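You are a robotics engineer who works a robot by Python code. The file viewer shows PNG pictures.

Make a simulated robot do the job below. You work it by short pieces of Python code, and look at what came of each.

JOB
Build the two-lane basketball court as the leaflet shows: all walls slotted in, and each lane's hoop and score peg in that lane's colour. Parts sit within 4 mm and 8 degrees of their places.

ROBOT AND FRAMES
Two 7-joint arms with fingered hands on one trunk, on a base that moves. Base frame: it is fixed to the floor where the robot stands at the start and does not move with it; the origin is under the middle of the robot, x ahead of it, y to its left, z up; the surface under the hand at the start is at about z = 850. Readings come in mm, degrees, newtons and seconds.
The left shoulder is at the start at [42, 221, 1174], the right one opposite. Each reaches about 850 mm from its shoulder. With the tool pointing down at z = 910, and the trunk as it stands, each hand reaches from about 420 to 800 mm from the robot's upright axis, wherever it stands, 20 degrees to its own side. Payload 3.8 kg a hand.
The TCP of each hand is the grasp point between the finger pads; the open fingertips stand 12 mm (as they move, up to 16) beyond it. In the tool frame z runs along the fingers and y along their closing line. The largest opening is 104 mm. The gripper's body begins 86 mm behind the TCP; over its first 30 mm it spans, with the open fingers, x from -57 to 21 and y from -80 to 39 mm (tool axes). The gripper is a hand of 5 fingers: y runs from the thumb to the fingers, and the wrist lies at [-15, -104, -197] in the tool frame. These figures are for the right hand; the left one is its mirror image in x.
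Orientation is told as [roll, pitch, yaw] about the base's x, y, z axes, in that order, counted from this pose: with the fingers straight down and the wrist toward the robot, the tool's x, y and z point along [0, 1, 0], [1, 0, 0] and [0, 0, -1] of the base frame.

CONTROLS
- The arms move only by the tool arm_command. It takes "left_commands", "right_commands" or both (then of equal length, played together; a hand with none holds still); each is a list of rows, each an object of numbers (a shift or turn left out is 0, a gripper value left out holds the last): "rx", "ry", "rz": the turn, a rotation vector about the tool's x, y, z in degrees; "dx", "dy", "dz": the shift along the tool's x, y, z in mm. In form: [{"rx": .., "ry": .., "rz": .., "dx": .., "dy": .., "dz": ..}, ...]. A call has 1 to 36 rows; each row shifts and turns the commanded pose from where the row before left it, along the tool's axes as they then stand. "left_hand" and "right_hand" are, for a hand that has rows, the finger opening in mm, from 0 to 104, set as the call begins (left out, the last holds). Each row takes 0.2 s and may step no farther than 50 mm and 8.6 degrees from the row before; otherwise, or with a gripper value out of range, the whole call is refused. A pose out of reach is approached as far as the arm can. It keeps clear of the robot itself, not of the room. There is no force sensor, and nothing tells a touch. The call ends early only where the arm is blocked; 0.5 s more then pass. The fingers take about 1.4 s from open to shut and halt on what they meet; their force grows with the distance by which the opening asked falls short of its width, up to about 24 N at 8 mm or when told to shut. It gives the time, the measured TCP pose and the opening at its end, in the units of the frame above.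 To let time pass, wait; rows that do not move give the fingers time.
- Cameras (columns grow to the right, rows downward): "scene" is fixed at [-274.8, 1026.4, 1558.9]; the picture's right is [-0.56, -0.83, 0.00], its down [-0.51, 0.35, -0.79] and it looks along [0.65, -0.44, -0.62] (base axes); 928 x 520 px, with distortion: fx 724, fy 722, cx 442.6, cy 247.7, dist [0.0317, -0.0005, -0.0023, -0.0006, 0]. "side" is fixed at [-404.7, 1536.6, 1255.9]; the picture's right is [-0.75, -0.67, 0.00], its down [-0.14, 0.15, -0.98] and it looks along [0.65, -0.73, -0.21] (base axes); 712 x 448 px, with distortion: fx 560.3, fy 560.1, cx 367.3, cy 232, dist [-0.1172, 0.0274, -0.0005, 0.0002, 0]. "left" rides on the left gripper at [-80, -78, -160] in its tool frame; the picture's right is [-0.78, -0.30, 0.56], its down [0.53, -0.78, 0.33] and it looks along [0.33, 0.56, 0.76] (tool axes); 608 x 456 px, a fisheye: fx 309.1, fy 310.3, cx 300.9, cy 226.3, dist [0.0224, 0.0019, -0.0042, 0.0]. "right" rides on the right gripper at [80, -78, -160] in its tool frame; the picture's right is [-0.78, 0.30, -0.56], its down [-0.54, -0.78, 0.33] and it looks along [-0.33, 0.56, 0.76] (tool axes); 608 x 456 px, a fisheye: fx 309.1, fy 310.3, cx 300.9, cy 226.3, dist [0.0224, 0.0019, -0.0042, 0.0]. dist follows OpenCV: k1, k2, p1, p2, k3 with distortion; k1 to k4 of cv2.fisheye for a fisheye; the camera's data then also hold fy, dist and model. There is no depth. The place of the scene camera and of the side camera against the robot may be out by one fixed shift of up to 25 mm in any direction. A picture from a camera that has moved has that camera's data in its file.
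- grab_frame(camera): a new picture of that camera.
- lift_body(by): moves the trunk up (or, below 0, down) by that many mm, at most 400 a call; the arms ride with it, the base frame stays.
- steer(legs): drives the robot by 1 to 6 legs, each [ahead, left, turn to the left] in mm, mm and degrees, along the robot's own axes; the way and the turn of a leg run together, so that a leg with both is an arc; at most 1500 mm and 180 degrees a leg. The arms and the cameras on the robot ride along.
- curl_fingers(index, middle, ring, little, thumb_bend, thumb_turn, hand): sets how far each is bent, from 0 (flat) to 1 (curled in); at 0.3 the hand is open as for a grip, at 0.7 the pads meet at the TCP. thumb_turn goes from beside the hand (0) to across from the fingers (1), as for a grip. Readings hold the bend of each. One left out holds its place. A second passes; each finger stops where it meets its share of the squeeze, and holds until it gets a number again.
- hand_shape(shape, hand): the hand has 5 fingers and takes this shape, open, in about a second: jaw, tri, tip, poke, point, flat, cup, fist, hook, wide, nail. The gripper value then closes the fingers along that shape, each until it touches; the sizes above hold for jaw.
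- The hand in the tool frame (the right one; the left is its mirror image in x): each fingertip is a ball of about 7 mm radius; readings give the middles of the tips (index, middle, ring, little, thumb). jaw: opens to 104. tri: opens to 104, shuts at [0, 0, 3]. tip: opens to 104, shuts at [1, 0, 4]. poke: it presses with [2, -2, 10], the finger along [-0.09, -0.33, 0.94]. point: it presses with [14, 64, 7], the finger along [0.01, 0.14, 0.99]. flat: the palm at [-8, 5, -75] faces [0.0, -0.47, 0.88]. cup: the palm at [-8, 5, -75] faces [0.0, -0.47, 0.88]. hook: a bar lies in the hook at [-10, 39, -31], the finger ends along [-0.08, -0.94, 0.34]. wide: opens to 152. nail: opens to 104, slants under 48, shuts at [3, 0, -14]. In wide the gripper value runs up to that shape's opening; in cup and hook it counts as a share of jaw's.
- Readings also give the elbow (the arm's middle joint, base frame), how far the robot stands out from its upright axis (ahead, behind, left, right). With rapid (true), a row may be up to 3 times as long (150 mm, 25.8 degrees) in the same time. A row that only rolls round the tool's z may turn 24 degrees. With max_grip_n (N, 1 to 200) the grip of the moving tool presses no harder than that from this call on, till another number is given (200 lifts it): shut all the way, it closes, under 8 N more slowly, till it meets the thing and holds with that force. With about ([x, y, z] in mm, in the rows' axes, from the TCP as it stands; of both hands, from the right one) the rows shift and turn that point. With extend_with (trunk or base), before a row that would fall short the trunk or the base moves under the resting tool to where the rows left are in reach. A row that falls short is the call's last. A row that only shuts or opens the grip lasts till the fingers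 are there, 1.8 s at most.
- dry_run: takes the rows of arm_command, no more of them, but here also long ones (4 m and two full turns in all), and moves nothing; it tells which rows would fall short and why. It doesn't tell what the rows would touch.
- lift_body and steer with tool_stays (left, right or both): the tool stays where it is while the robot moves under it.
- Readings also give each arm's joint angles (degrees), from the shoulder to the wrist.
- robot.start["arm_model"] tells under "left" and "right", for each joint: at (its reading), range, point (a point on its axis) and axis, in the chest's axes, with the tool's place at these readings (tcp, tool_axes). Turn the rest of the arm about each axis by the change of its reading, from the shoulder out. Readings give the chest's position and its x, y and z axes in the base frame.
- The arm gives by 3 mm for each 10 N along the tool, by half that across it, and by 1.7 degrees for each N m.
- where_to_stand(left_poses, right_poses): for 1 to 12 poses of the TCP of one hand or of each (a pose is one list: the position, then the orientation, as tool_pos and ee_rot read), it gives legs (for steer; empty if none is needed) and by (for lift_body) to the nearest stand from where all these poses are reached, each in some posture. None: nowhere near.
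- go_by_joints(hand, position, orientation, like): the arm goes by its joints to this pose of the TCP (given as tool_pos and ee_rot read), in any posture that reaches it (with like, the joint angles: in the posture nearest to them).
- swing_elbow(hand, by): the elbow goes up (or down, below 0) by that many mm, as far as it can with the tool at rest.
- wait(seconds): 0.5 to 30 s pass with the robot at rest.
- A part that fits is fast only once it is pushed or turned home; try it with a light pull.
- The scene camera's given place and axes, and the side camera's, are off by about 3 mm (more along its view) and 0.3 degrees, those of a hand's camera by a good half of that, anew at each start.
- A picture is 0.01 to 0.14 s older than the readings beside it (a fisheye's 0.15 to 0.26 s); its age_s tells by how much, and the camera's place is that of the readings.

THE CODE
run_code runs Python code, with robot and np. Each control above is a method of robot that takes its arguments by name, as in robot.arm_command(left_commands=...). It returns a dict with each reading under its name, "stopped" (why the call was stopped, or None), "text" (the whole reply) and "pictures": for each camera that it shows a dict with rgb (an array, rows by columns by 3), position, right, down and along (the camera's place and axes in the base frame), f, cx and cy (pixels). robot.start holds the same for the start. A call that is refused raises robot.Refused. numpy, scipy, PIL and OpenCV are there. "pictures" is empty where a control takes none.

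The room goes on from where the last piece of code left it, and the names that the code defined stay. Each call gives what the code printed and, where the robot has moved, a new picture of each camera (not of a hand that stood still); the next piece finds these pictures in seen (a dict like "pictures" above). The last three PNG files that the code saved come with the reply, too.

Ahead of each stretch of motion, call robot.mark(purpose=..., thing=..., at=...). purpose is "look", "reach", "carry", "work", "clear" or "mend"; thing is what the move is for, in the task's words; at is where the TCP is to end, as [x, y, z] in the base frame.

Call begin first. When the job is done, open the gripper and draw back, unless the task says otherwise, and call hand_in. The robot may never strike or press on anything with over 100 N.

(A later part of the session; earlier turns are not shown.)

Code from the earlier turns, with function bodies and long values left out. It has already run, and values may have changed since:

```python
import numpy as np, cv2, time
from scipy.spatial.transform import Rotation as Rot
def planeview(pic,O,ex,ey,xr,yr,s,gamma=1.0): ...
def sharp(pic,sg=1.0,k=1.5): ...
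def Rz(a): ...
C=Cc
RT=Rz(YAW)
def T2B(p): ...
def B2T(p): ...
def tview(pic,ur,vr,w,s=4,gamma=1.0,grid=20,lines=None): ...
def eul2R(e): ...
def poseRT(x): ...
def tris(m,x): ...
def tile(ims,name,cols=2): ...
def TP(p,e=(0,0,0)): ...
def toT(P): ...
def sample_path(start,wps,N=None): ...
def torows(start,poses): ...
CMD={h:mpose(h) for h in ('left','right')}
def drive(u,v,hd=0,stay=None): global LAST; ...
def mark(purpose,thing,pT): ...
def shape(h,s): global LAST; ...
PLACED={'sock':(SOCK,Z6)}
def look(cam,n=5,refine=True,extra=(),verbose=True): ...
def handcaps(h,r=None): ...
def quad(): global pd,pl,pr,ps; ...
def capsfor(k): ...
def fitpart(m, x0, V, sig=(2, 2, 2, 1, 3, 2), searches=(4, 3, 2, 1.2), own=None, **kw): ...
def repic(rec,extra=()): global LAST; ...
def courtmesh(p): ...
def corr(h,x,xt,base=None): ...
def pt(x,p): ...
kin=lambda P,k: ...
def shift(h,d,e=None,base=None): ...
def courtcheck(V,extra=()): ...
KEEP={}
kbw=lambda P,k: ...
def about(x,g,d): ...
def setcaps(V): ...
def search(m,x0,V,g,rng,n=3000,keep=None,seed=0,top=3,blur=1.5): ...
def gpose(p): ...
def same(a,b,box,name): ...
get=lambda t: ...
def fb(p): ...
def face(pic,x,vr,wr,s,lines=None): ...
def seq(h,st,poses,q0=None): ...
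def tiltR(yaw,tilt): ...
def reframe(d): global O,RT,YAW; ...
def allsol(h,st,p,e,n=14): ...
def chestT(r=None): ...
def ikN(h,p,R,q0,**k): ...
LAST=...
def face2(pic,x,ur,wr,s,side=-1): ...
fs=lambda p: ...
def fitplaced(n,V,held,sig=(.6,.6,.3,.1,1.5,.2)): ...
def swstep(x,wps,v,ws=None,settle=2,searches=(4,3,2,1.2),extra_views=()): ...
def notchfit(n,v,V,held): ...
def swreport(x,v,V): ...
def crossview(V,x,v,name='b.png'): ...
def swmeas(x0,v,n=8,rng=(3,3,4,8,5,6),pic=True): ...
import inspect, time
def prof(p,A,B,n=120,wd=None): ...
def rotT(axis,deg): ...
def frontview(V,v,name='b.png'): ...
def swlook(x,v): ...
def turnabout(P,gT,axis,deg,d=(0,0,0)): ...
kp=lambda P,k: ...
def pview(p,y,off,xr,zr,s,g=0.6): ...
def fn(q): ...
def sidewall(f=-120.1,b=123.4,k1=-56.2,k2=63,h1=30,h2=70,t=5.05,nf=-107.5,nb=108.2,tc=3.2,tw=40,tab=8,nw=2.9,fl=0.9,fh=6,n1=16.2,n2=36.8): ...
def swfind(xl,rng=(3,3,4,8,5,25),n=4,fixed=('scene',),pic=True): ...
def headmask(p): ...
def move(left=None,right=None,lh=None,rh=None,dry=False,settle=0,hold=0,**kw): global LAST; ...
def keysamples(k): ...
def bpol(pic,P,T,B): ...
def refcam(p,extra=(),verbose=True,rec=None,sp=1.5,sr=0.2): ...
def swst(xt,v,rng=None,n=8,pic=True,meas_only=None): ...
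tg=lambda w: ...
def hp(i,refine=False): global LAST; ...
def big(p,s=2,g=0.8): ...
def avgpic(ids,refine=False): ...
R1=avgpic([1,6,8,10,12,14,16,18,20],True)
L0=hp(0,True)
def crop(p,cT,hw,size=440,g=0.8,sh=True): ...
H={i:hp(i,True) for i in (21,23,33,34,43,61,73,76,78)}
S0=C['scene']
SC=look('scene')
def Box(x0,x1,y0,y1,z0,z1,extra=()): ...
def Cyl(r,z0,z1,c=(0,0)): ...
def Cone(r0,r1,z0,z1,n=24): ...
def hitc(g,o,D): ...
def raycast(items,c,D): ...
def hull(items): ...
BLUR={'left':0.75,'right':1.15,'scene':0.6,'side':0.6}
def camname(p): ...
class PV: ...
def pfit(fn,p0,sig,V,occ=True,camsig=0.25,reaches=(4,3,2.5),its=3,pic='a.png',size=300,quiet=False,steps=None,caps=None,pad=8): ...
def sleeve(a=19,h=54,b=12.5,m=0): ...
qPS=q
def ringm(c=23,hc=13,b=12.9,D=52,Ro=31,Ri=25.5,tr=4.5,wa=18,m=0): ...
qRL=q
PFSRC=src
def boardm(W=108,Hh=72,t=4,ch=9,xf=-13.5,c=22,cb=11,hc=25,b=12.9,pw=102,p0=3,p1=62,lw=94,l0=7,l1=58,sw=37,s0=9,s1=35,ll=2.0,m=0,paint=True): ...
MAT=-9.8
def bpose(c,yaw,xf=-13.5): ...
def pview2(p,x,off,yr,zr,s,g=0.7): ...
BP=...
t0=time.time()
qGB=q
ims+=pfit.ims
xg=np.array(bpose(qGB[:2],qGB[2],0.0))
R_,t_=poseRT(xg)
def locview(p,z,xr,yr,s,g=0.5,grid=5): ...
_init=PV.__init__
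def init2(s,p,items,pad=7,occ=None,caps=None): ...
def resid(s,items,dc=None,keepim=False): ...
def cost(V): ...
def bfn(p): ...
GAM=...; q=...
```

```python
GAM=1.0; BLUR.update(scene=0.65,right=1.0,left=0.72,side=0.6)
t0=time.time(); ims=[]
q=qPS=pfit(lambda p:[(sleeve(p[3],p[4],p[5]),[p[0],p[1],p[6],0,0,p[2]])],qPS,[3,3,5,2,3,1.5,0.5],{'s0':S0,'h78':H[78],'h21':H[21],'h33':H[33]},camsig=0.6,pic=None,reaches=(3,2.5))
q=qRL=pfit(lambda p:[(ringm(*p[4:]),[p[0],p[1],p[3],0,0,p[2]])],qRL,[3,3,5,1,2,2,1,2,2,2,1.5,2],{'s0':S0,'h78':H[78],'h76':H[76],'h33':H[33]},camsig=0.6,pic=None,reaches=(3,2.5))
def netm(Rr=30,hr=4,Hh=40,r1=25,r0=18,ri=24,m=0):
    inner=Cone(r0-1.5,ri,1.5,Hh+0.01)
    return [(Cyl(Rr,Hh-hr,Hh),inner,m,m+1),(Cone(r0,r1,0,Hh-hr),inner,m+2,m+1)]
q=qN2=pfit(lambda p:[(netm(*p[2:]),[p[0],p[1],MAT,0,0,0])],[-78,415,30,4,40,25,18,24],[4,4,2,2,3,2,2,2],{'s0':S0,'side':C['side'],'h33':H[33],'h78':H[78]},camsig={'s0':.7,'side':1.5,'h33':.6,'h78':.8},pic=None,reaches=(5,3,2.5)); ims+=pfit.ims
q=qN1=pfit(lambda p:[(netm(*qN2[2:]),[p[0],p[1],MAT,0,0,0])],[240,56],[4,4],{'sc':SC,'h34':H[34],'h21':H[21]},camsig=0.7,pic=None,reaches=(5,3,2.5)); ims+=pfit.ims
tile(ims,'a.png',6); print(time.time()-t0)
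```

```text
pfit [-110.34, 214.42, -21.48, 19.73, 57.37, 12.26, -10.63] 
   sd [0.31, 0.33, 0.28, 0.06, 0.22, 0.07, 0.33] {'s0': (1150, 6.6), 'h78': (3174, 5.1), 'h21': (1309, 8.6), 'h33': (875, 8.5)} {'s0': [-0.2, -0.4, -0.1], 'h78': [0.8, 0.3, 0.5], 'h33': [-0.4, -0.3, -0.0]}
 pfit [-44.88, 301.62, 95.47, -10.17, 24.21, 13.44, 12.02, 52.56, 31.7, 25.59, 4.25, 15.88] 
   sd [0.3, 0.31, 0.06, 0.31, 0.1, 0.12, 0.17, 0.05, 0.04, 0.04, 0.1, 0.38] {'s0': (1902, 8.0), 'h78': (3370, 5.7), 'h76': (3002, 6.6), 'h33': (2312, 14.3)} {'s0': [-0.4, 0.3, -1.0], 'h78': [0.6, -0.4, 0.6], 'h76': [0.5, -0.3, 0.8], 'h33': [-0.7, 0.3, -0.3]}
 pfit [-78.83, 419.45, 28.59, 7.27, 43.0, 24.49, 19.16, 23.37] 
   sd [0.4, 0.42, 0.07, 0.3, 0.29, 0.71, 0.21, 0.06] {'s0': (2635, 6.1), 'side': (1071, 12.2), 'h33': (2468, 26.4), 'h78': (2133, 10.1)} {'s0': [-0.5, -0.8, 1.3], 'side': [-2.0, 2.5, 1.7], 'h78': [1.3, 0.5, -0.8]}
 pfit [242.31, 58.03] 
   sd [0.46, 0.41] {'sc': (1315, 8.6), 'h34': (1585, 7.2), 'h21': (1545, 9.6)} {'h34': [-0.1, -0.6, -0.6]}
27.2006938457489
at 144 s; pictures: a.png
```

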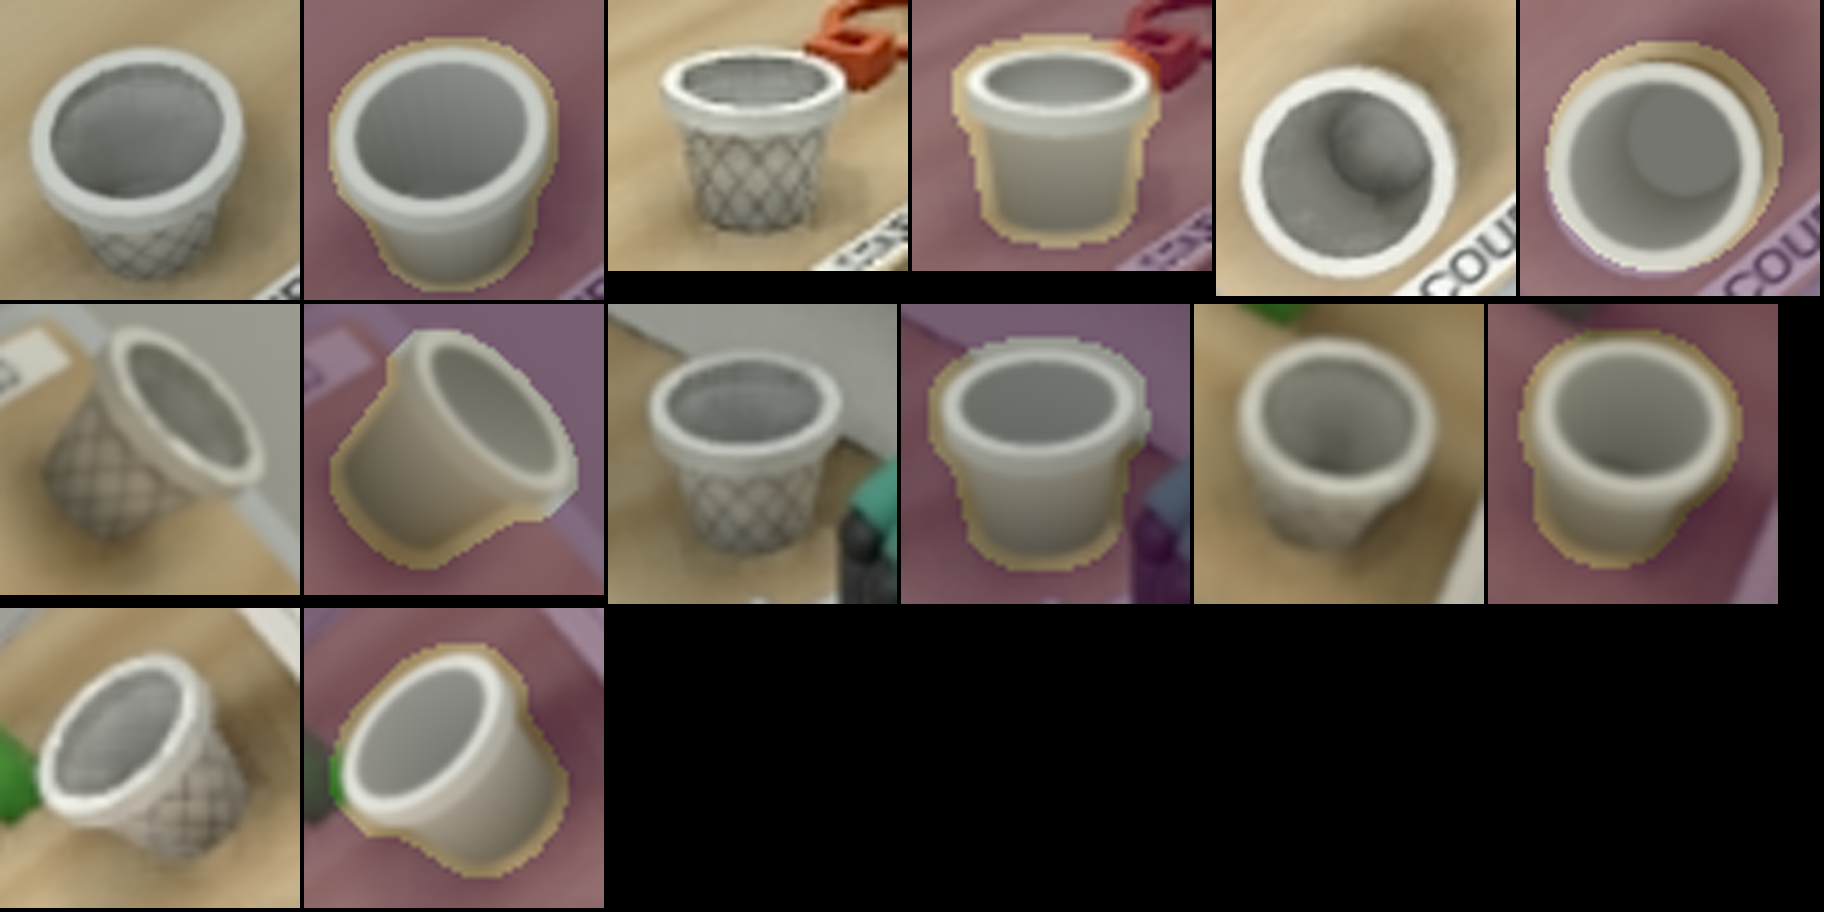

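```python
MAT=-10.0
def postm(a=11.6,L=157,ch=1.5,m=0):
    ex=[((sx,sy,sz),np.array([sx*(a/2-ch),sy*(a/2-ch),L if sz>0 else 0])) for sx,sy in((1,0),(-1,0),(0,1),(0,-1)) for sz in(1,-1)]
    return [(Box(-a/2,a/2,-a/2,a/2,0,L,ex),None,m,m)]
def holder(a=21,h=16,b=13,m=2): return [(Box(-a/2,a/2,-a/2,a/2,0,h),Box(-b/2,b/2,-b/2,b/2,-1,h+1),m,m+1)]
def pegm(r=4,L=64,m=0): return [(Cyl(r,1.0,L-1.0),None,m,m),(Cyl(r-0.8,0,L),None,m,m)]
def beadm(R=12,h=13,r=4.7,m=0): return [(Cyl(R,0,h),Cyl(r,-1,h+1),m,m+1)]
ims=[]; t0=time.time()
def pf(p): return [(postm(p[5],p[6]),[p[0],p[1],MAT,p[2],p[3],p[4]]),(holder(p[7],p[8]),[p[0],p[1],MAT,0,0,0])]
Vp={'r1':R1,'l0':L0,'side':C['side'],'s0':S0}; cs={'r1':.8,'l0':.8,'side':1.5,'s0':.8}
qP1=pfit(pf,[155,-394,0,0,0,11.6,157,21,16],[3,3,1.5,1.5,2,1.5,3,2,3],Vp,camsig=cs,pic=None,reaches=(4,3,2.5)); ims+=pfit.ims
qP2=pfit(pf,np.r_[155,-456,0,0,0,qP1[5:]],[3,3,1.5,1.5,2,0,0,0,0],Vp,camsig=cs,pic=None,reaches=(4,3,2.5)); ims+=pfit.ims
tile(ims,'a.png',8); ims=[]
def gf(p): return [(pegm(p[4],p[5]),[p[0],p[1],MAT,p[2],p[3],0]),(holder(p[6],p[7],p[8]),[p[0],p[1],MAT,0,0,0])]
Vg={'sc':SC,'h78':H[78],'side':C['side'],'h33':H[33]}; cs={'sc':.7,'h78':.8,'side':1.5,'h33':1.5}
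qG1=pfit(gf,[48.5,378.4,0,0,4,65,19,16,10],[3,3,2,2,1,3,2,3,2],Vg,camsig=cs,pic=None,reaches=(4,3,2.5)); ims+=pfit.ims
qG2=pfit(gf,np.r_[48.4,440.3,0,0,qG1[4:]],[3,3,2,2,0,0,0,0,0],Vg,camsig=cs,pic=None,reaches=(4,3,2.5)); ims+=pfit.ims
tile(ims,'b.png',8); ims=[]
qb1=pfit(lambda p:[(beadm(*p[2:]),[p[0],p[1],MAT,0,0,0])],[-84,-227,12,13,4.7],[3,3,1,2,1],{'s0':S0,'h61':H[61],'l0':L0,'r1':R1},camsig=0.7,pic=None); ims+=pfit.ims
bf=lambda p:[(beadm(*qb1[2:]),[p[0],p[1],MAT,0,0,0])]
qb2=pfit(bf,[63,-331],[3,3],{'l0':L0,'r1':R1},camsig=0.7,pic=None); ims+=pfit.ims
qb3=pfit(bf,[-111,-370],[3,3],{'s0':S0,'r1':R1,'h34':H[34]},camsig=0.7,pic=None); ims+=pfit.ims
qb4=pfit(bf,[288,326],[3,3],{'sc':SC},camsig=0.7,pic=None); ims+=pfit.ims
tile(ims,'c.png',6); print(time.time()-t0)
```

```text
pfit [155.44, -394.69, 0.3, 0.01, 1.24, 11.95, 158.53, 23.62, 19.57] 
   sd [0.48, 0.49, 0.13, 0.16, 1.55, 0.11, 0.55, 0.18, 0.36] {'r1': (1762, 3.5), 'l0': (1311, 5.9), 'side': (447, 12.2), 's0': (1338, 15.5)} {'r1': [0.4, 0.1, 0.5], 'l0': [0.2, 0.4, 0.0], 'side': [-0.7, -0.3, -0.1], 's0': [-0.4, -0.3, -0.0]}
 pfit [155.11, -456.56, 0.61, 0.06, 0.44, 11.95, 158.53, 23.62, 19.57] 
   sd [0.51, 0.54, 0.23, 0.2, 1.64, 0.0, 0.0, 0.0, 0.0] {'r1': (875, 6.6), 'l0': (1047, 10.1), 'side': (507, 11.5), 's0': (1299, 21.7)} {'r1': [0.4, 0.0, -0.2], 'l0': [0.0, 0.2, -0.4], 'side': [-0.9, -0.0, -0.2]}
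 pfit [47.92, 379.54, -0.26, -0.02, 3.69, 66.79, 18.97, 16.17, 10.39] 
   sd [0.49, 0.51, 0.13, 0.19, 0.11, 0.35, 0.11, 0.22, 0.42] {'sc': (809, 4.8), 'h78': (951, 5.2), 'side': (457, 12.1), 'h33': (607, 7.9)} {'sc': [-0.3, 0.2, -0.6], 'h78': [0.7, -0.2, 0.4], 'side': [-0.4, -0.9, 0.0], 'h33': [-0.7, 0.5, 0.1]}
 pfit [47.47, 441.59, -0.13, 0.31, 3.69, 66.79, 18.97, 16.17, 10.39] 
   sd [0.48, 0.52, 0.12, 0.18, 0.0, 0.0, 0.0, 0.0, 0.0] {'sc': (852, 3.7), 'h78': (785, 5.1), 'side': (495, 10.0), 'h33': (618, 7.4)} {'sc': [-0.2, 0.0, -0.7], 'h78': [0.8, 0.0, 0.1], 'side': [-0.6, -1.0, 0.1], 'h33': [-1.1, 0.4, 0.2]}
 pfit [-83.91, -226.82, 11.39, 14.48, 4.34] 
   sd [0.36, 0.37, 0.04, 0.31, 0.03] {'s0': (310, 5.9), 'h61': (1518, 3.7), 'l0': (404, 9.6), 'r1': (519, 6.8)} {'s0': [-0.6, -0.4, 0.5], 'h61': [0.5, 0.1, -0.7], 'r1': [-0.2, 0.4, 0.3]}
 pfit [57.97, -336.34] 
   sd [0.52, 0.51] {'l0': (329, 7.8), 'r1': (469, 5.9)} {'l0': [-0.0, -0.0, -0.7]}
 pfit [-110.51, -368.37] 
   sd [0.42, 0.44] {'s0': (325, 7.3), 'r1': (502, 7.7), 'h34': (308, 5.9)} {'h34': [-0.4, -0.1, -0.4]}
 pfit [288.23, 327.81] 
   sd [0.37, 0.26] {'sc': (392, 9.9)} {}
22.952820301055908
at 144 s; pictures: a.png, b.png, c.png
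```

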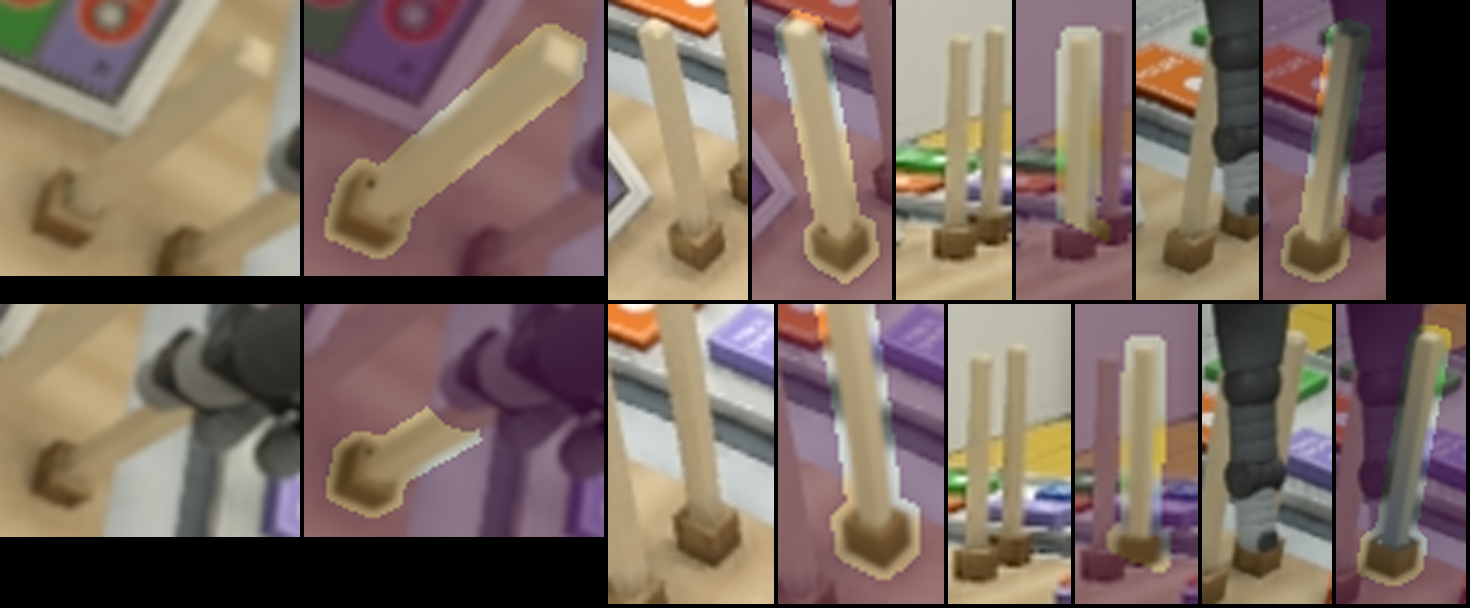

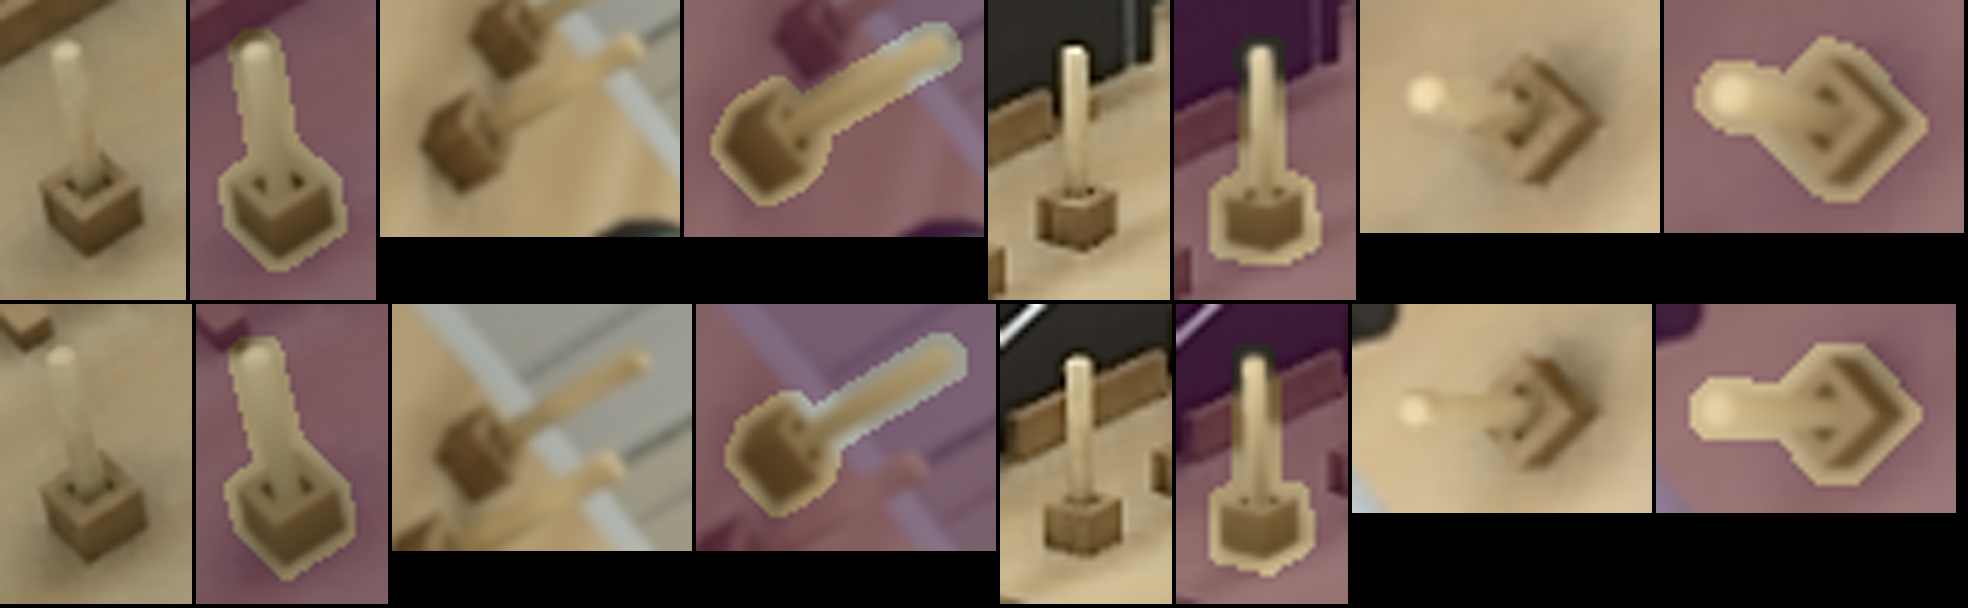

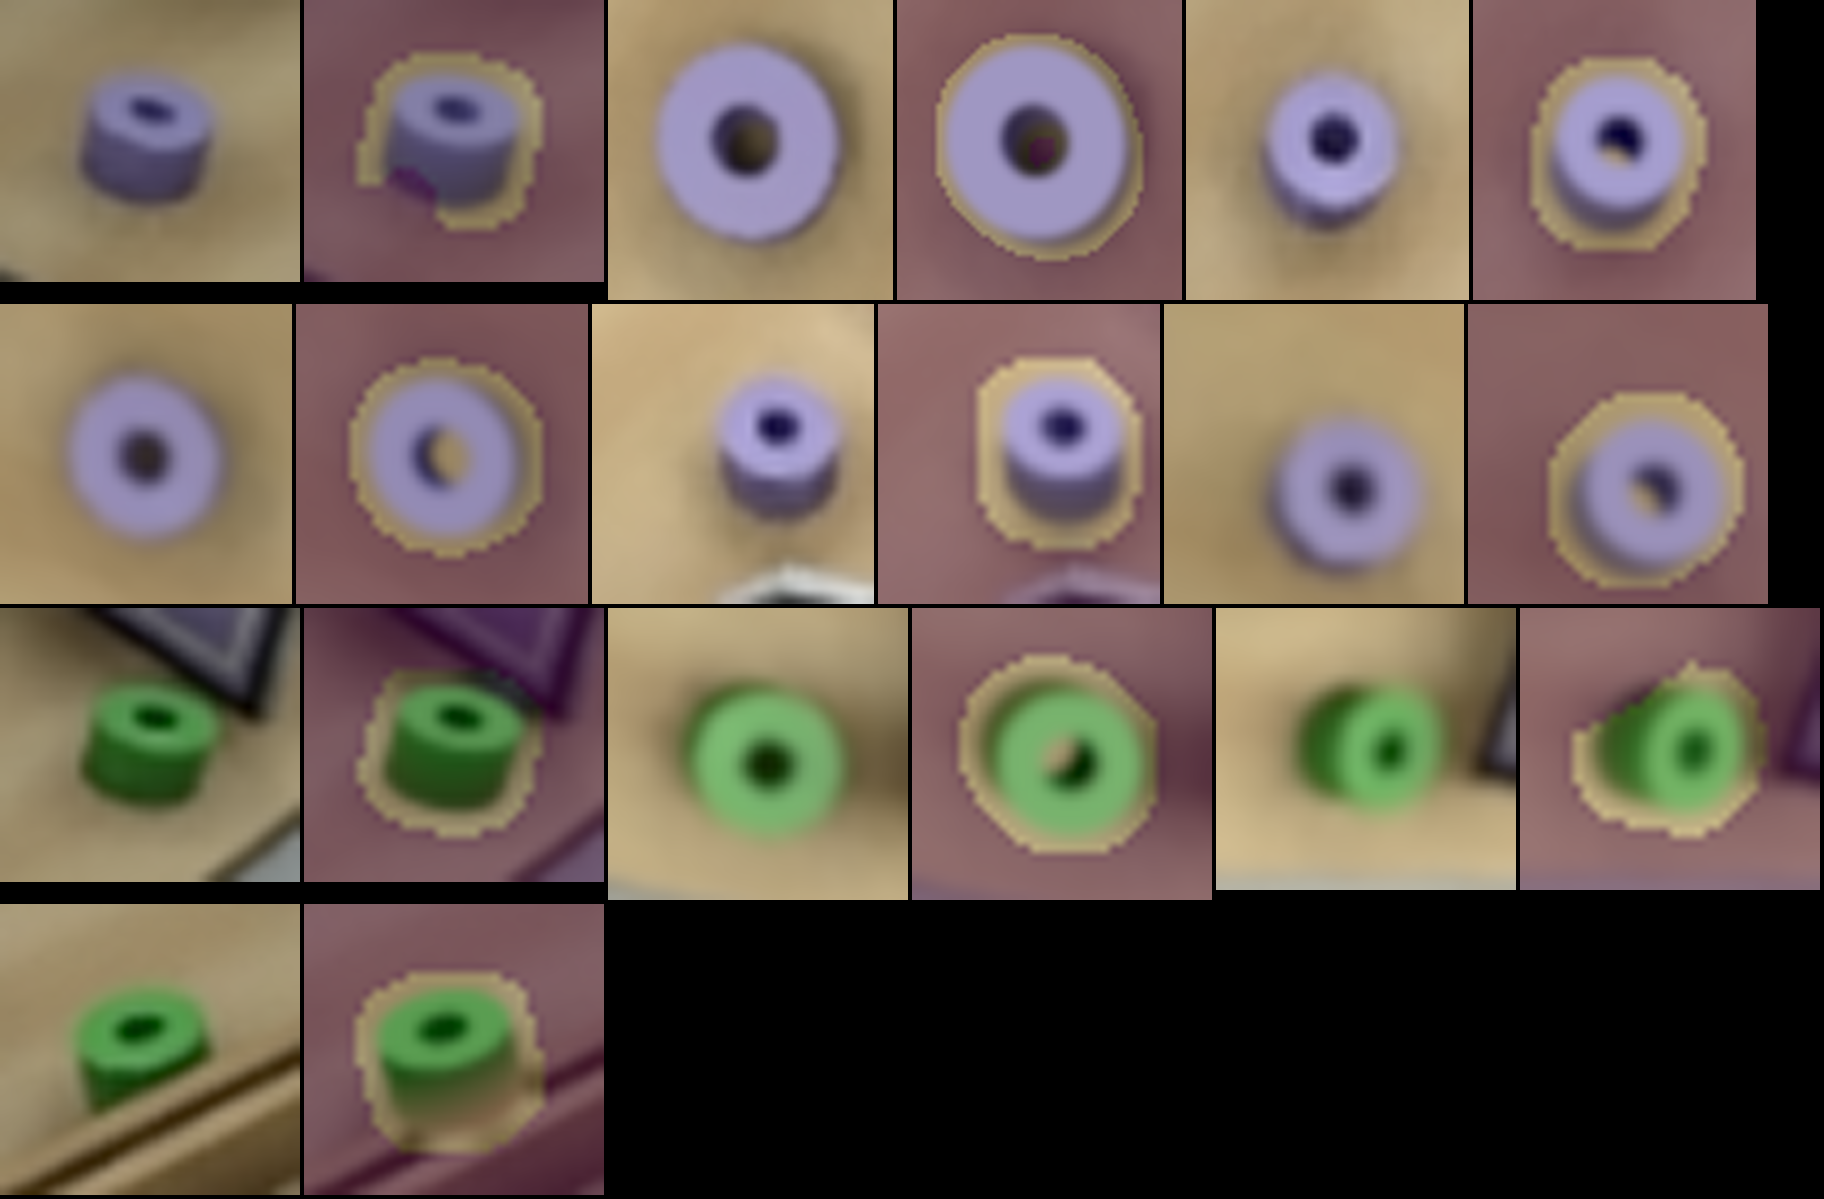

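```python
PART=dict(P1=[155.4,-394.7,MAT,0,0,0],P2=[155.1,-456.6,MAT,0,0,0],G1=[47.9,379.5,MAT,0,0,0],G2=[47.5,441.6,MAT,0,0,0],
 pb1=[-83.9,-226.8,MAT,0,0,0],pb2=[58,-336.3,MAT,0,0,0],gb1=[-110.5,-368.4,MAT,0,0,0],gb2=[288.2,327.8,MAT,0,0,0],
 PS=[-110.3,214.4,MAT,0,0,-21.5],GS=[310.5,111.1,MAT,0,0,-2.6],RL=[-44.9,301.6,MAT,0,0,95.5],RR=[87.6,-459.4,MAT,0,0,-63.1],
 N2=[-78.8,419.0,MAT,0,0,0],N1=[242.3,58,MAT,0,0,0],GB=bpose((-28.5,-295.4),-63.3,-16),PB=bpose((-64.8,-418.3),-107.5,-16))
PART={k:np.array(v,float) for k,v in PART.items()}
SLV=sleeve(19.7,56.6,12.6); RNG=ringm(24.1,13.8,12.5,52.4,31.6,25.6,4.4,16); NET=netm(28.6,7,43,24.5,18.5,23.4); POST=postm(11.9,158.4,1.5); PEG=pegm(3.8,66.6); BEAD=beadm(11.4,14.2,4.35)
BP.update(W=108.8,Hh=72.8,t=4.9); BRD=boardm(**BP)
for h in ('left','right'):
    am=robot.start['arm_model'][h]; print(h,type(am),list(am.keys()) if isinstance(am,dict) else None)
print(robot.start['arm_model']['right'])
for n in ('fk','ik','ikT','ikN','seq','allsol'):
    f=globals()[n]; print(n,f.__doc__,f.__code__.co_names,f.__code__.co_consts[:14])
print(LAST['text'])
```

```text
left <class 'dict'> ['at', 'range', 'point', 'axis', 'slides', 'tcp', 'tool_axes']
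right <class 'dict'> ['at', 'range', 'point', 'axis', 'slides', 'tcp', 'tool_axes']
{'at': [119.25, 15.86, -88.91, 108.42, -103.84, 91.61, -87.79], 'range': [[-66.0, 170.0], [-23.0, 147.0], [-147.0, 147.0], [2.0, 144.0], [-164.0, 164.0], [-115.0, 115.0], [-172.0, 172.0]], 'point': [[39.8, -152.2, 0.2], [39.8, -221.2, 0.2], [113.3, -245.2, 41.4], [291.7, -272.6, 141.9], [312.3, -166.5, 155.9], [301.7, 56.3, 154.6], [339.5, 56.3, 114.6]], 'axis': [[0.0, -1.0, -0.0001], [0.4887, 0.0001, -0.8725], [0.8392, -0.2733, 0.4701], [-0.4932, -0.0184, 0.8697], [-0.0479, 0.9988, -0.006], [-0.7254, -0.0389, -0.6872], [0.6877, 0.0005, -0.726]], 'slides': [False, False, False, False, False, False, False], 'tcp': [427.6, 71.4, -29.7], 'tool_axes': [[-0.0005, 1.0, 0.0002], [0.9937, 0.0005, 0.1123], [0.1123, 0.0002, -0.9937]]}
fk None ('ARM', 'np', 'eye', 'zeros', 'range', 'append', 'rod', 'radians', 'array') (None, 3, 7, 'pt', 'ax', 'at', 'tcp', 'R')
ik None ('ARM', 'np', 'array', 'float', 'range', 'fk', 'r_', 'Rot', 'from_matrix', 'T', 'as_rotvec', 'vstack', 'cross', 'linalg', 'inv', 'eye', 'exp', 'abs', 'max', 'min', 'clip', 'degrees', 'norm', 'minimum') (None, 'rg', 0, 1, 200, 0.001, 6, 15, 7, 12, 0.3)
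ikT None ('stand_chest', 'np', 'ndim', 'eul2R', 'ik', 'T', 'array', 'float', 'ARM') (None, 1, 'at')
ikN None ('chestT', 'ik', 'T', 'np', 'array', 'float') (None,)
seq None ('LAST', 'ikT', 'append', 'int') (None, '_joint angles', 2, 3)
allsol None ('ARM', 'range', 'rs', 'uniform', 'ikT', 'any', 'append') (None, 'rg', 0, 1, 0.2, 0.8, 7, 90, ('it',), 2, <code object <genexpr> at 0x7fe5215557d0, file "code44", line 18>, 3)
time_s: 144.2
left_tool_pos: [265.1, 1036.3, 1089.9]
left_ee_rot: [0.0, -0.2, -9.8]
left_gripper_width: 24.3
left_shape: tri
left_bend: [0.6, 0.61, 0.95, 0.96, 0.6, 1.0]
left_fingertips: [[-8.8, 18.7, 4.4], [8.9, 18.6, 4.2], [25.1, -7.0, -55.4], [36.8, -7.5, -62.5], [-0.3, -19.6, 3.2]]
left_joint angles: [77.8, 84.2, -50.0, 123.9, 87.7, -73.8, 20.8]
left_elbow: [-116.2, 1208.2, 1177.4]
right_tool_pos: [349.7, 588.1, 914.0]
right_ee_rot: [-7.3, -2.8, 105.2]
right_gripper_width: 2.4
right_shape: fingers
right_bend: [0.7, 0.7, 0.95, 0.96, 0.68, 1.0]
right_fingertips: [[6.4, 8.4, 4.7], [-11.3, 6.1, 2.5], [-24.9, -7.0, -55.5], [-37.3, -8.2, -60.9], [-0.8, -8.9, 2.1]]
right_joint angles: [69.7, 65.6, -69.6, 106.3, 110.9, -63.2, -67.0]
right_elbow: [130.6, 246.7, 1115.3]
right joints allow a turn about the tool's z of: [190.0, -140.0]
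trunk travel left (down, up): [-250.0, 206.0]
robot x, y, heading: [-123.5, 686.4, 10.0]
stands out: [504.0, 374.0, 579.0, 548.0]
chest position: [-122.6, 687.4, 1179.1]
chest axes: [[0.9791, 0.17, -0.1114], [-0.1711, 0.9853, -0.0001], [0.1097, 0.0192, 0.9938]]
at 144 s; pictures: none, as the robot has not moved
```

```python
AM={h:{k:np.array(v,float) for k,v in robot.start['arm_model'][h].items()} for h in ('left','right')}
def rodb(ax,th):
    K=np.array([[0,-ax[2],ax[1]],[ax[2],0,-ax[0]],[-ax[1],ax[0],0]]); return np.eye(3)+np.sin(th)[:,None,None]*K+(1-np.cos(th))[:,None,None]*(K@K)
def fkb(h,Q):
    a=AM[h]; n=len(Q); R=np.tile(np.eye(3),(n,1,1)); t=np.zeros((n,3)); P=[];A=[]
    for j in range(7):
        P.append(R@a['point'][j]+t); A.append(R@a['axis'][j]); Rj=rodb(a['axis'][j],np.radians(Q[:,j]-a['at'][j]))
        t=t+np.einsum('nij,nj->ni',R,a['point'][j]-Rj@a['point'][j]); R=R@Rj
    return R@a['tcp']+t,R@a['tool_axes'].T,np.stack(P,1),np.stack(A,1)
CH_R=RT.T@np.array(LAST['chest axes']).T; b_=LAST['robot x, y, heading']; CH_P=B2T(np.array(LAST['chest position']))-np.r_[B2T([b_[0],b_[1],0])[:2],0]
def ikb(h,st,pose,n=40,Q0=None,seed=0,its=40):
    """all postures (one row each) that reach the base-frame pose from the stand st=(u,v[,heading[,lift]])"""
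    st=list(st)+[0,0][len(st)-2:]; Rh=Rz(st[2]); cp=Rh@CH_P+[st[0],st[1],st[3]]; cR=Rh@CH_R
    p=cR.T@(B2T(pose[0])-cp); R=cR.T@RT.T@pose[1]; rg=AM[h]['range']; rs=np.random.RandomState(seed)
    Q=np.array([75,55,-65,85,90,-75,0.])+rs.uniform(-1,1,(n,7))*[45,50,50,40,60,30,120] if Q0 is None else np.array(Q0,float).reshape(-1,7).copy()
    for it in range(its):
        x,Rr,P,A=fkb(h,Q); e=np.c_[p-x,200*Rot.from_matrix(R@Rr.transpose(0,2,1)).as_rotvec()]
        J=np.concatenate([np.cross(A,x[:,None]-P),200*A],2).transpose(0,2,1)
        dq=np.degrees(np.einsum('nji,nj->ni',J,np.linalg.solve(J@J.transpose(0,2,1)+100*np.eye(6),e[...,None])[...,0]))
        Q=np.clip(Q+dq/np.maximum(1,np.abs(dq).max(1,keepdims=True)/20),rg[:,0],rg[:,1])
    x,Rr,P,A=fkb(h,Q); err=np.linalg.norm(np.c_[p-x,200*Rot.from_matrix(R@Rr.transpose(0,2,1)).as_rotvec()],axis=1); ok=(err<1)&(Q[:,5]<0)
    return Q[ok],(P[ok]@cR.T+cp)
def best(h,st,pose):
    Q,P=ikb(h,st,pose)
    if not len(Q): return None
    rg=AM[h]['range']; mg=np.minimum(Q-rg[:,0],rg[:,1]-Q).min(1)
    k=(P[:,3,2]>215)&(P[:,3,2]<380)   # the elbow about where the robot keeps it
    if not k.any(): return None
    i=np.argmax(np.where(k,mg,-99)); return mg[i],Q[i],P[i]
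def HP(h,p,psi,lean=0,pitch=0):
    """lean>0: the hand leans to its little-finger side (turn about the closing line); pitch>0: it leans to the thumb side"""
    s=1 if h=='right' else -1
    R=Rz(psi)@Rot.from_euler('x',s*lean,degrees=True).as_matrix()@Rot.from_euler('y',-pitch,degrees=True).as_matrix()@eul2R([0,0,0])
    return T2B(np.array(p,float)),RT@R
print(toT(HP('right',[0,0,0],90,20)), (RT.T@HP('right',[0,0,0],90,20)[1]).round(2))
TASK=[('P2','right',[155,-457,135],0,0),('P1 up','right',[155,-395,240],0,0),('postL','right',[81,78,145],0,0),('postL hi','right',[81,78,240],0,0),('postR','right',[81,-78,145],0,0),
('GS','left',[310,111,38],-3,25),('PS','left',[-110,214,38],-21,25),('slvL','left',[81,78,80],0,25),('slvL hi','left',[81,78,220],0,25),('slvR','left',[81,-78,80],0,25),('slvR hi','left',[81,-78,220],0,25),
('RR','right',[88,-459,0],27,20),('rngR','right',[81,-78,96],90,20),('rngR hi','right',[81,-78,180],90,20),('RL','left',[-45,302,0],5,20),('rngL','left',[81,78,96],-90,20),('rngL hi','left',[81,78,180],-90,20),
('N1','left',[216,58,33],0,0),('N2','left',[-105,419,33],0,0),('netR','left',[3,-78,100],0,0),('netL','left',[3,78,100],0,0),
('GB','right',[-20,-312,12],27,25),('PB','right',[-70,-436,12],-17,25),('brdL','right',[84,78,122],90,25),('brdL hi','right',[84,78,190],90,25),('brdR','right',[84,-78,122],90,25),('brdR hi','right',[84,-78,190],90,25),
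('G2','left',[47,441,50],0,0),('pegR','left',[-65,-112,58],-60,0),('pegL','left',[-65,112,58],-30,0),
('pb1','right',[-84,-227,0],30,10),('pb2','right',[58,-336,0],30,10),('gb1','right',[-110,-368,0],30,10),('gb2','left',[288,328,0],0,10),('bdR','right',[-65,-112,30],30,10),('bdL r','right',[-65,112,45],70,10),('bdL l','left',[-65,112,45],-30,10)]
STs=[(-430,0),(-460,0),(-490,0),(-460,-50),(-460,50),(-520,0)]
t0=time.time()
for nm,h,p,psi,ln in TASK:
    out=[best(h,st,HP(h,p,psi,ln)) for st in STs]
    print(f'{nm:9s}{h[0]}',' '.join('  --' if o is None else f'{o[0]:4.0f}' for o in out), '' if out[1] is None else np.round(out[1][1]).astype(int).tolist())
print(time.time()-t0)
```

```text
(array([0., 0., 0.]), array([20.,  0., 90.])) [[-0.94  0.   -0.34]
 [ 0.    1.    0.  ]
 [ 0.34  0.   -0.94]]
P2       r   58   58   58   57   58   48 [99, 67, -89, 73, 86, -57, 7]
P1 up    r   45   46   48   46   46   49 [114, 62, -92, 77, 85, -69, 16]
postL    r   33   34   32   25   35   29 [104, 11, -93, 88, 62, -81, 80]
postL hi r   23   26   30   23   26   27 [110, 10, -84, 83, 67, -89, 72]
postR    r   30   37   43   42   34   44 [113, 39, -102, 107, 66, -71, 74]
GS       l   34   --   --   --   --   -- 
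PS       l    3    8   14   13    5   20 [25, 104, -43, 136, 100, -22, 14]
slvL     l   26   33   41   33   35   48 [81, 53, -81, 111, 56, -53, 74]
slvL hi  l   28   35   42   34   37   50 [89, 50, -67, 109, 70, -70, 68]
slvR     l   38   45   47   40   40   44 [96, 26, -99, 99, 52, -53, 97]
slvR hi  l   39   46   46   41   40   43 [107, 26, -88, 98, 69, -64, 87]
RR       r   47   46   29   51   16   -- [64, 61, -58, 48, 117, -69, -47]
rngR     r   34   29   24   32   28   -- [94, 24, -90, 52, 130, -86, -58]
rngR hi  r   27   25   17   26   22   -- [104, 23, -96, 51, 139, -90, -55]
RL       l   11   16   22   22   12   28 [10, 103, -35, 128, 51, -21, 73]
rngL     l   34   30   24   28   32   -- [94, 24, -90, 52, 130, -85, -58]
rngL hi  l   28   25   17   22   26   -- [104, 23, -96, 51, 139, -90, -55]
N1       l   47   42   35   49   33   25 [89, 19, -91, 64, 55, -60, 56]
N2       l    8   12   17   20    5   21 [58, 117, -76, 132, 67, -30, 33]
netR     l   32   34   36   32   27   35 [108, 13, -101, 105, 61, -81, 97]
netL     l   14   20   26   16   24   33 [114, 43, -109, 124, 59, -73, 89]
GB       r   35   41   48   35   47   55 [58, 86, -70, 103, 123, -44, -23]
PB       r   23   27   31   19   36   36 [107, 115, -118, 117, 87, -32, 24]
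brdL     r   25   --   --   --   23   -- 
brdL hi  r   24   --   --   --   18   -- 
brdR     r   27   23   --   24   21   -- [98, 18, -98, 41, 140, -92, -59]
brdR hi  r   22   18   --   19   15   -- [104, 17, -96, 39, 141, -97, -55]
G2       l   35   41   48   49   35   55 [30, 85, -30, 103, 73, -49, 20]
pegR     l   26   32   38   25   37   44 [111, 19, -112, 112, 70, -39, 45]
pegL     l    0    6   12    5    9   18 [61, 64, -64, 138, 50, -68, 43]
pb1      r    7   12   18   10   17   24 [102, 91, -119, 132, 75, -35, 16]
pb2      r   45   53   60   47   59   62 [85, 75, -94, 91, 110, -42, -23]
gb1      r   19   24   29   17   32   34 [106, 110, -118, 120, 104, -45, -28]
gb2      l   37   --   --   --   13   -- 
bdR      r    5   10   17   12   11   23 [111, 67, -122, 134, 58, -39, 53]
bdL r    r   34   40   46   39   35   44 [80, 25, -84, 104, 79, -54, 10]
bdL l    l    4   10   16   10   11   22 [54, 68, -60, 134, 59, -58, 39]
7.8364646434783936
at 144 s; pictures: none, as the robot has not moved
```

```python
pT,e=toT(CMD['right'])
W=[(TP([pT[0],pT[1],112],e),22,25),(HP('right',[140,-63,205],0,0),35)]
r=robot.dry_run(right_commands=torows(CMD['right'],sample_path(CMD['right'],W))); print(r['text'])
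if 'every row is in reach' in r['text']:
    mark('clear','third side wall',[pT[0],pT[1],112])
    r=move(right=[(shift('right',[0,0,1.5]),1)],rh=26,hold=1); print(LAST['right_fingertips'])
    mark('reach','post',[155,-395,135])
    r=move(right=W)
    shape('right','tip')
    print(LAST['text'])
```

```text
every row is in reach
right fingertips at the last pose, as now bent (base frame): [[511.0, 403.0, 1071.0], [512.0, 386.0, 1072.0], [501.0, 370.0, 1131.0], [503.0, 358.0, 1136.0], [495.0, 394.0, 1073.0]]
3 rows t 145.3 stopped None chest [-122.4, 687.4, 1179.1] base [-123.5, 686.4, 10.0]
  right T [ 21.  153.   44.1] [-7.2 -2.7 95.3] off cmd [-0.4 -0.3 -0.2] [-0.1  0.  -0. ] open 21.9 q [70, 66, -70, 106, 111, -63, -67]
  elbows [[-253.0, -144.0, 249.0]]
[[6.8, 17.3, 3.7], [-11.2, 18.7, 3.2], [-24.9, -7.0, -55.5], [-37.3, -8.2, -60.9], [-0.2, -19.0, 2.8]]
18 rows t 149.5 stopped None chest [-122.4, 687.3, 1179.2] base [-123.5, 686.4, 10.0]
  right T [139.5 -64.1 206.2] [-0.1 -0.2  0. ] off cmd [-0.5 -1.1  1.2] [-0.1 -0.2  0. ] open 27.2 q [90, 72, -66, 93, 76, -73, 20]
  elbows [[-269.0, -158.0, 306.0]]
right tip 98.9 [[1.4, 58.6, 3.2], [-9.3, -2.3, -46.1], [-24.9, -7.0, -55.5], [-37.3, -8.2, -60.9], [0.4, -58.3, 0.9]] [0.31, 0.92, 0.95, 0.96, 0.33, 0.97]
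time_s: 150.4
left_tool_pos: [265.4, 1036.2, 1089.9]
left_ee_rot: [0.0, -0.2, -9.8]
left_gripper_width: 24.3
left_shape: tri
left_bend: [0.6, 0.61, 0.95, 0.96, 0.6, 1.0]
left_fingertips: [[-8.8, 18.7, 4.4], [8.9, 18.6, 4.2], [25.1, -7.0, -55.4], [36.8, -7.5, -62.5], [-0.3, -19.6, 3.2]]
left_joint angles: [77.7, 84.2, -50.0, 123.9, 87.7, -73.8, 20.8]
left_elbow: [-114.7, 1203.8, 1175.8]
right_tool_pos: [503.6, 394.2, 1075.6]
right_ee_rot: [-0.1, -0.2, 10.0]
right_gripper_width: 98.9
right_shape: tip
right_bend: [0.31, 0.92, 0.95, 0.96, 0.33, 0.97]
right_fingertips: [[1.4, 58.6, 3.2], [-9.3, -2.3, -46.1], [-24.9, -7.0, -55.5], [-37.3, -8.2, -60.9], [0.4, -58.3, 0.9]]
right_joint angles: [89.8, 71.7, -66.2, 92.7, 75.9, -72.6, 20.1]
right_elbow: [117.4, 230.7, 1175.5]
trunk travel left (down, up): [-250.0, 206.0]
robot x, y, heading: [-123.5, 686.4, 10.0]
stands out: [636.0, 374.0, 579.0, 555.0]
chest position: [-122.4, 687.3, 1179.2]
chest axes: [[0.9791, 0.17, -0.1115], [-0.1711, 0.9853, 0.0], [0.1098, 0.0191, 0.9938]]
at 150 s; pictures: scene, right, side
```

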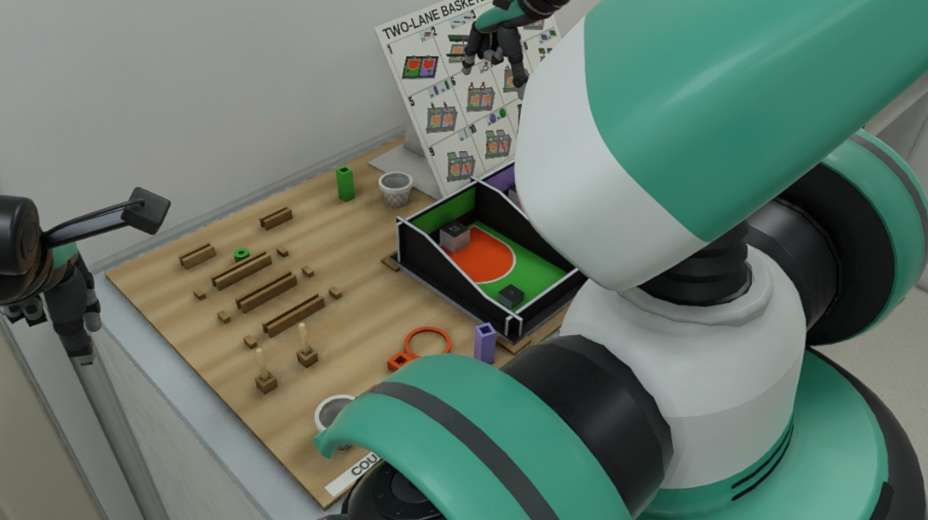

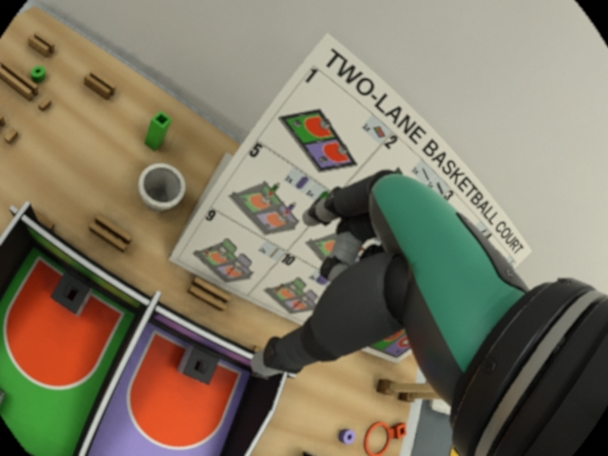

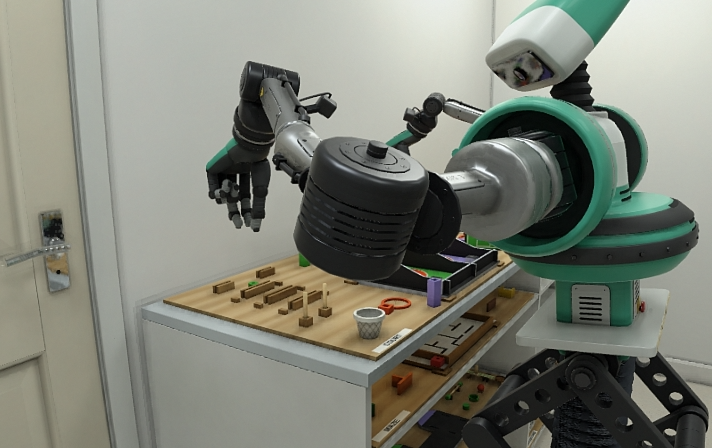

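```python
p=look('right',10); p['cam']='right'; p['caps']=handcaps('right'); KEEP['right_top']=p
def sockm(a=30,h=30,b=13.2,m=0): return [(Box(-a/2,a/2,-a/2,a/2,0,h),Box(-b/2,b/2,-b/2,b/2,0.5,h+1),m,m+1)]
ims=[]; oc=np.concatenate([tris(m,x) for k,(m,x) in PLACED.items() if k!='sock'])
for sg in (1,-1):
    ims.append(tview(sharp(p,1,1),(56,106),(sg*78-25,sg*78+25),29.9,s=9,gamma=0.5,grid=5))
tile(ims,'b.png')
q=pfit(lambda p:[(SLV,[p[0],p[1],MAT,0,0,p[2]])],PART['GS'][[0,1,5]],[2,2,3],{'r':p,'sc':SC,'h34':H[34]},camsig=0.7,pic=None,reaches=(3,2.5))
q=pfit(lambda p:[(BEAD,[p[0],p[1],MAT,0,0,0])],PART['gb2'][:2],[2,2],{'r':p,'sc':SC},camsig=0.7,pic=None,reaches=(3,2.5))
mark('reach','post',[155,-395,135])
r=drive(-430,0,0)
```

```text
cam refit [-1.14 -1.29  1.22  0.01 -0.01  0.07  0.26] 369 of 520 med px 0.09
 pfit [310.5, 110.54, -1.2] 
   sd [0.45, 0.41, 0.63] {'r': (944, 5.2), 'sc': (805, 5.4), 'h34': (744, 4.8)} {'r': [0.4, 0.1, -0.0], 'h34': [-0.5, 0.2, -0.1]}
 pfit [288.41, 327.56] 
   sd [0.56, 0.52] {'r': (379, 5.0), 'sc': (390, 9.3)} {}
leg [  -2.23 -331.93] -0.10399924642383063
t 153.2 stopped None chest [-67.5, 358.0, 1178.4] base [-65.7, 360.3, 9.9]
  left T [ 14.3 276.2 222.7] [  0.   -0.2 -19.8] off cmd [0. 0. 0.] [0. 0. 0.] open 24.3 q [78, 84, -50, 124, 88, -74, 21]
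  right T [ 136.5 -398.2  205.2] [ 0.  -0.2  0. ] off cmd [0. 0. 0.] [0. 0. 0.] open 92.1 q [90, 72, -66, 93, 76, -73, 20]
  stand T [-427.18    0.75] 0.003999246423830982 stands out [637.0, 375.0, 577.0, 557.0]
at 153 s; pictures: scene, right, left, side, b.png
```

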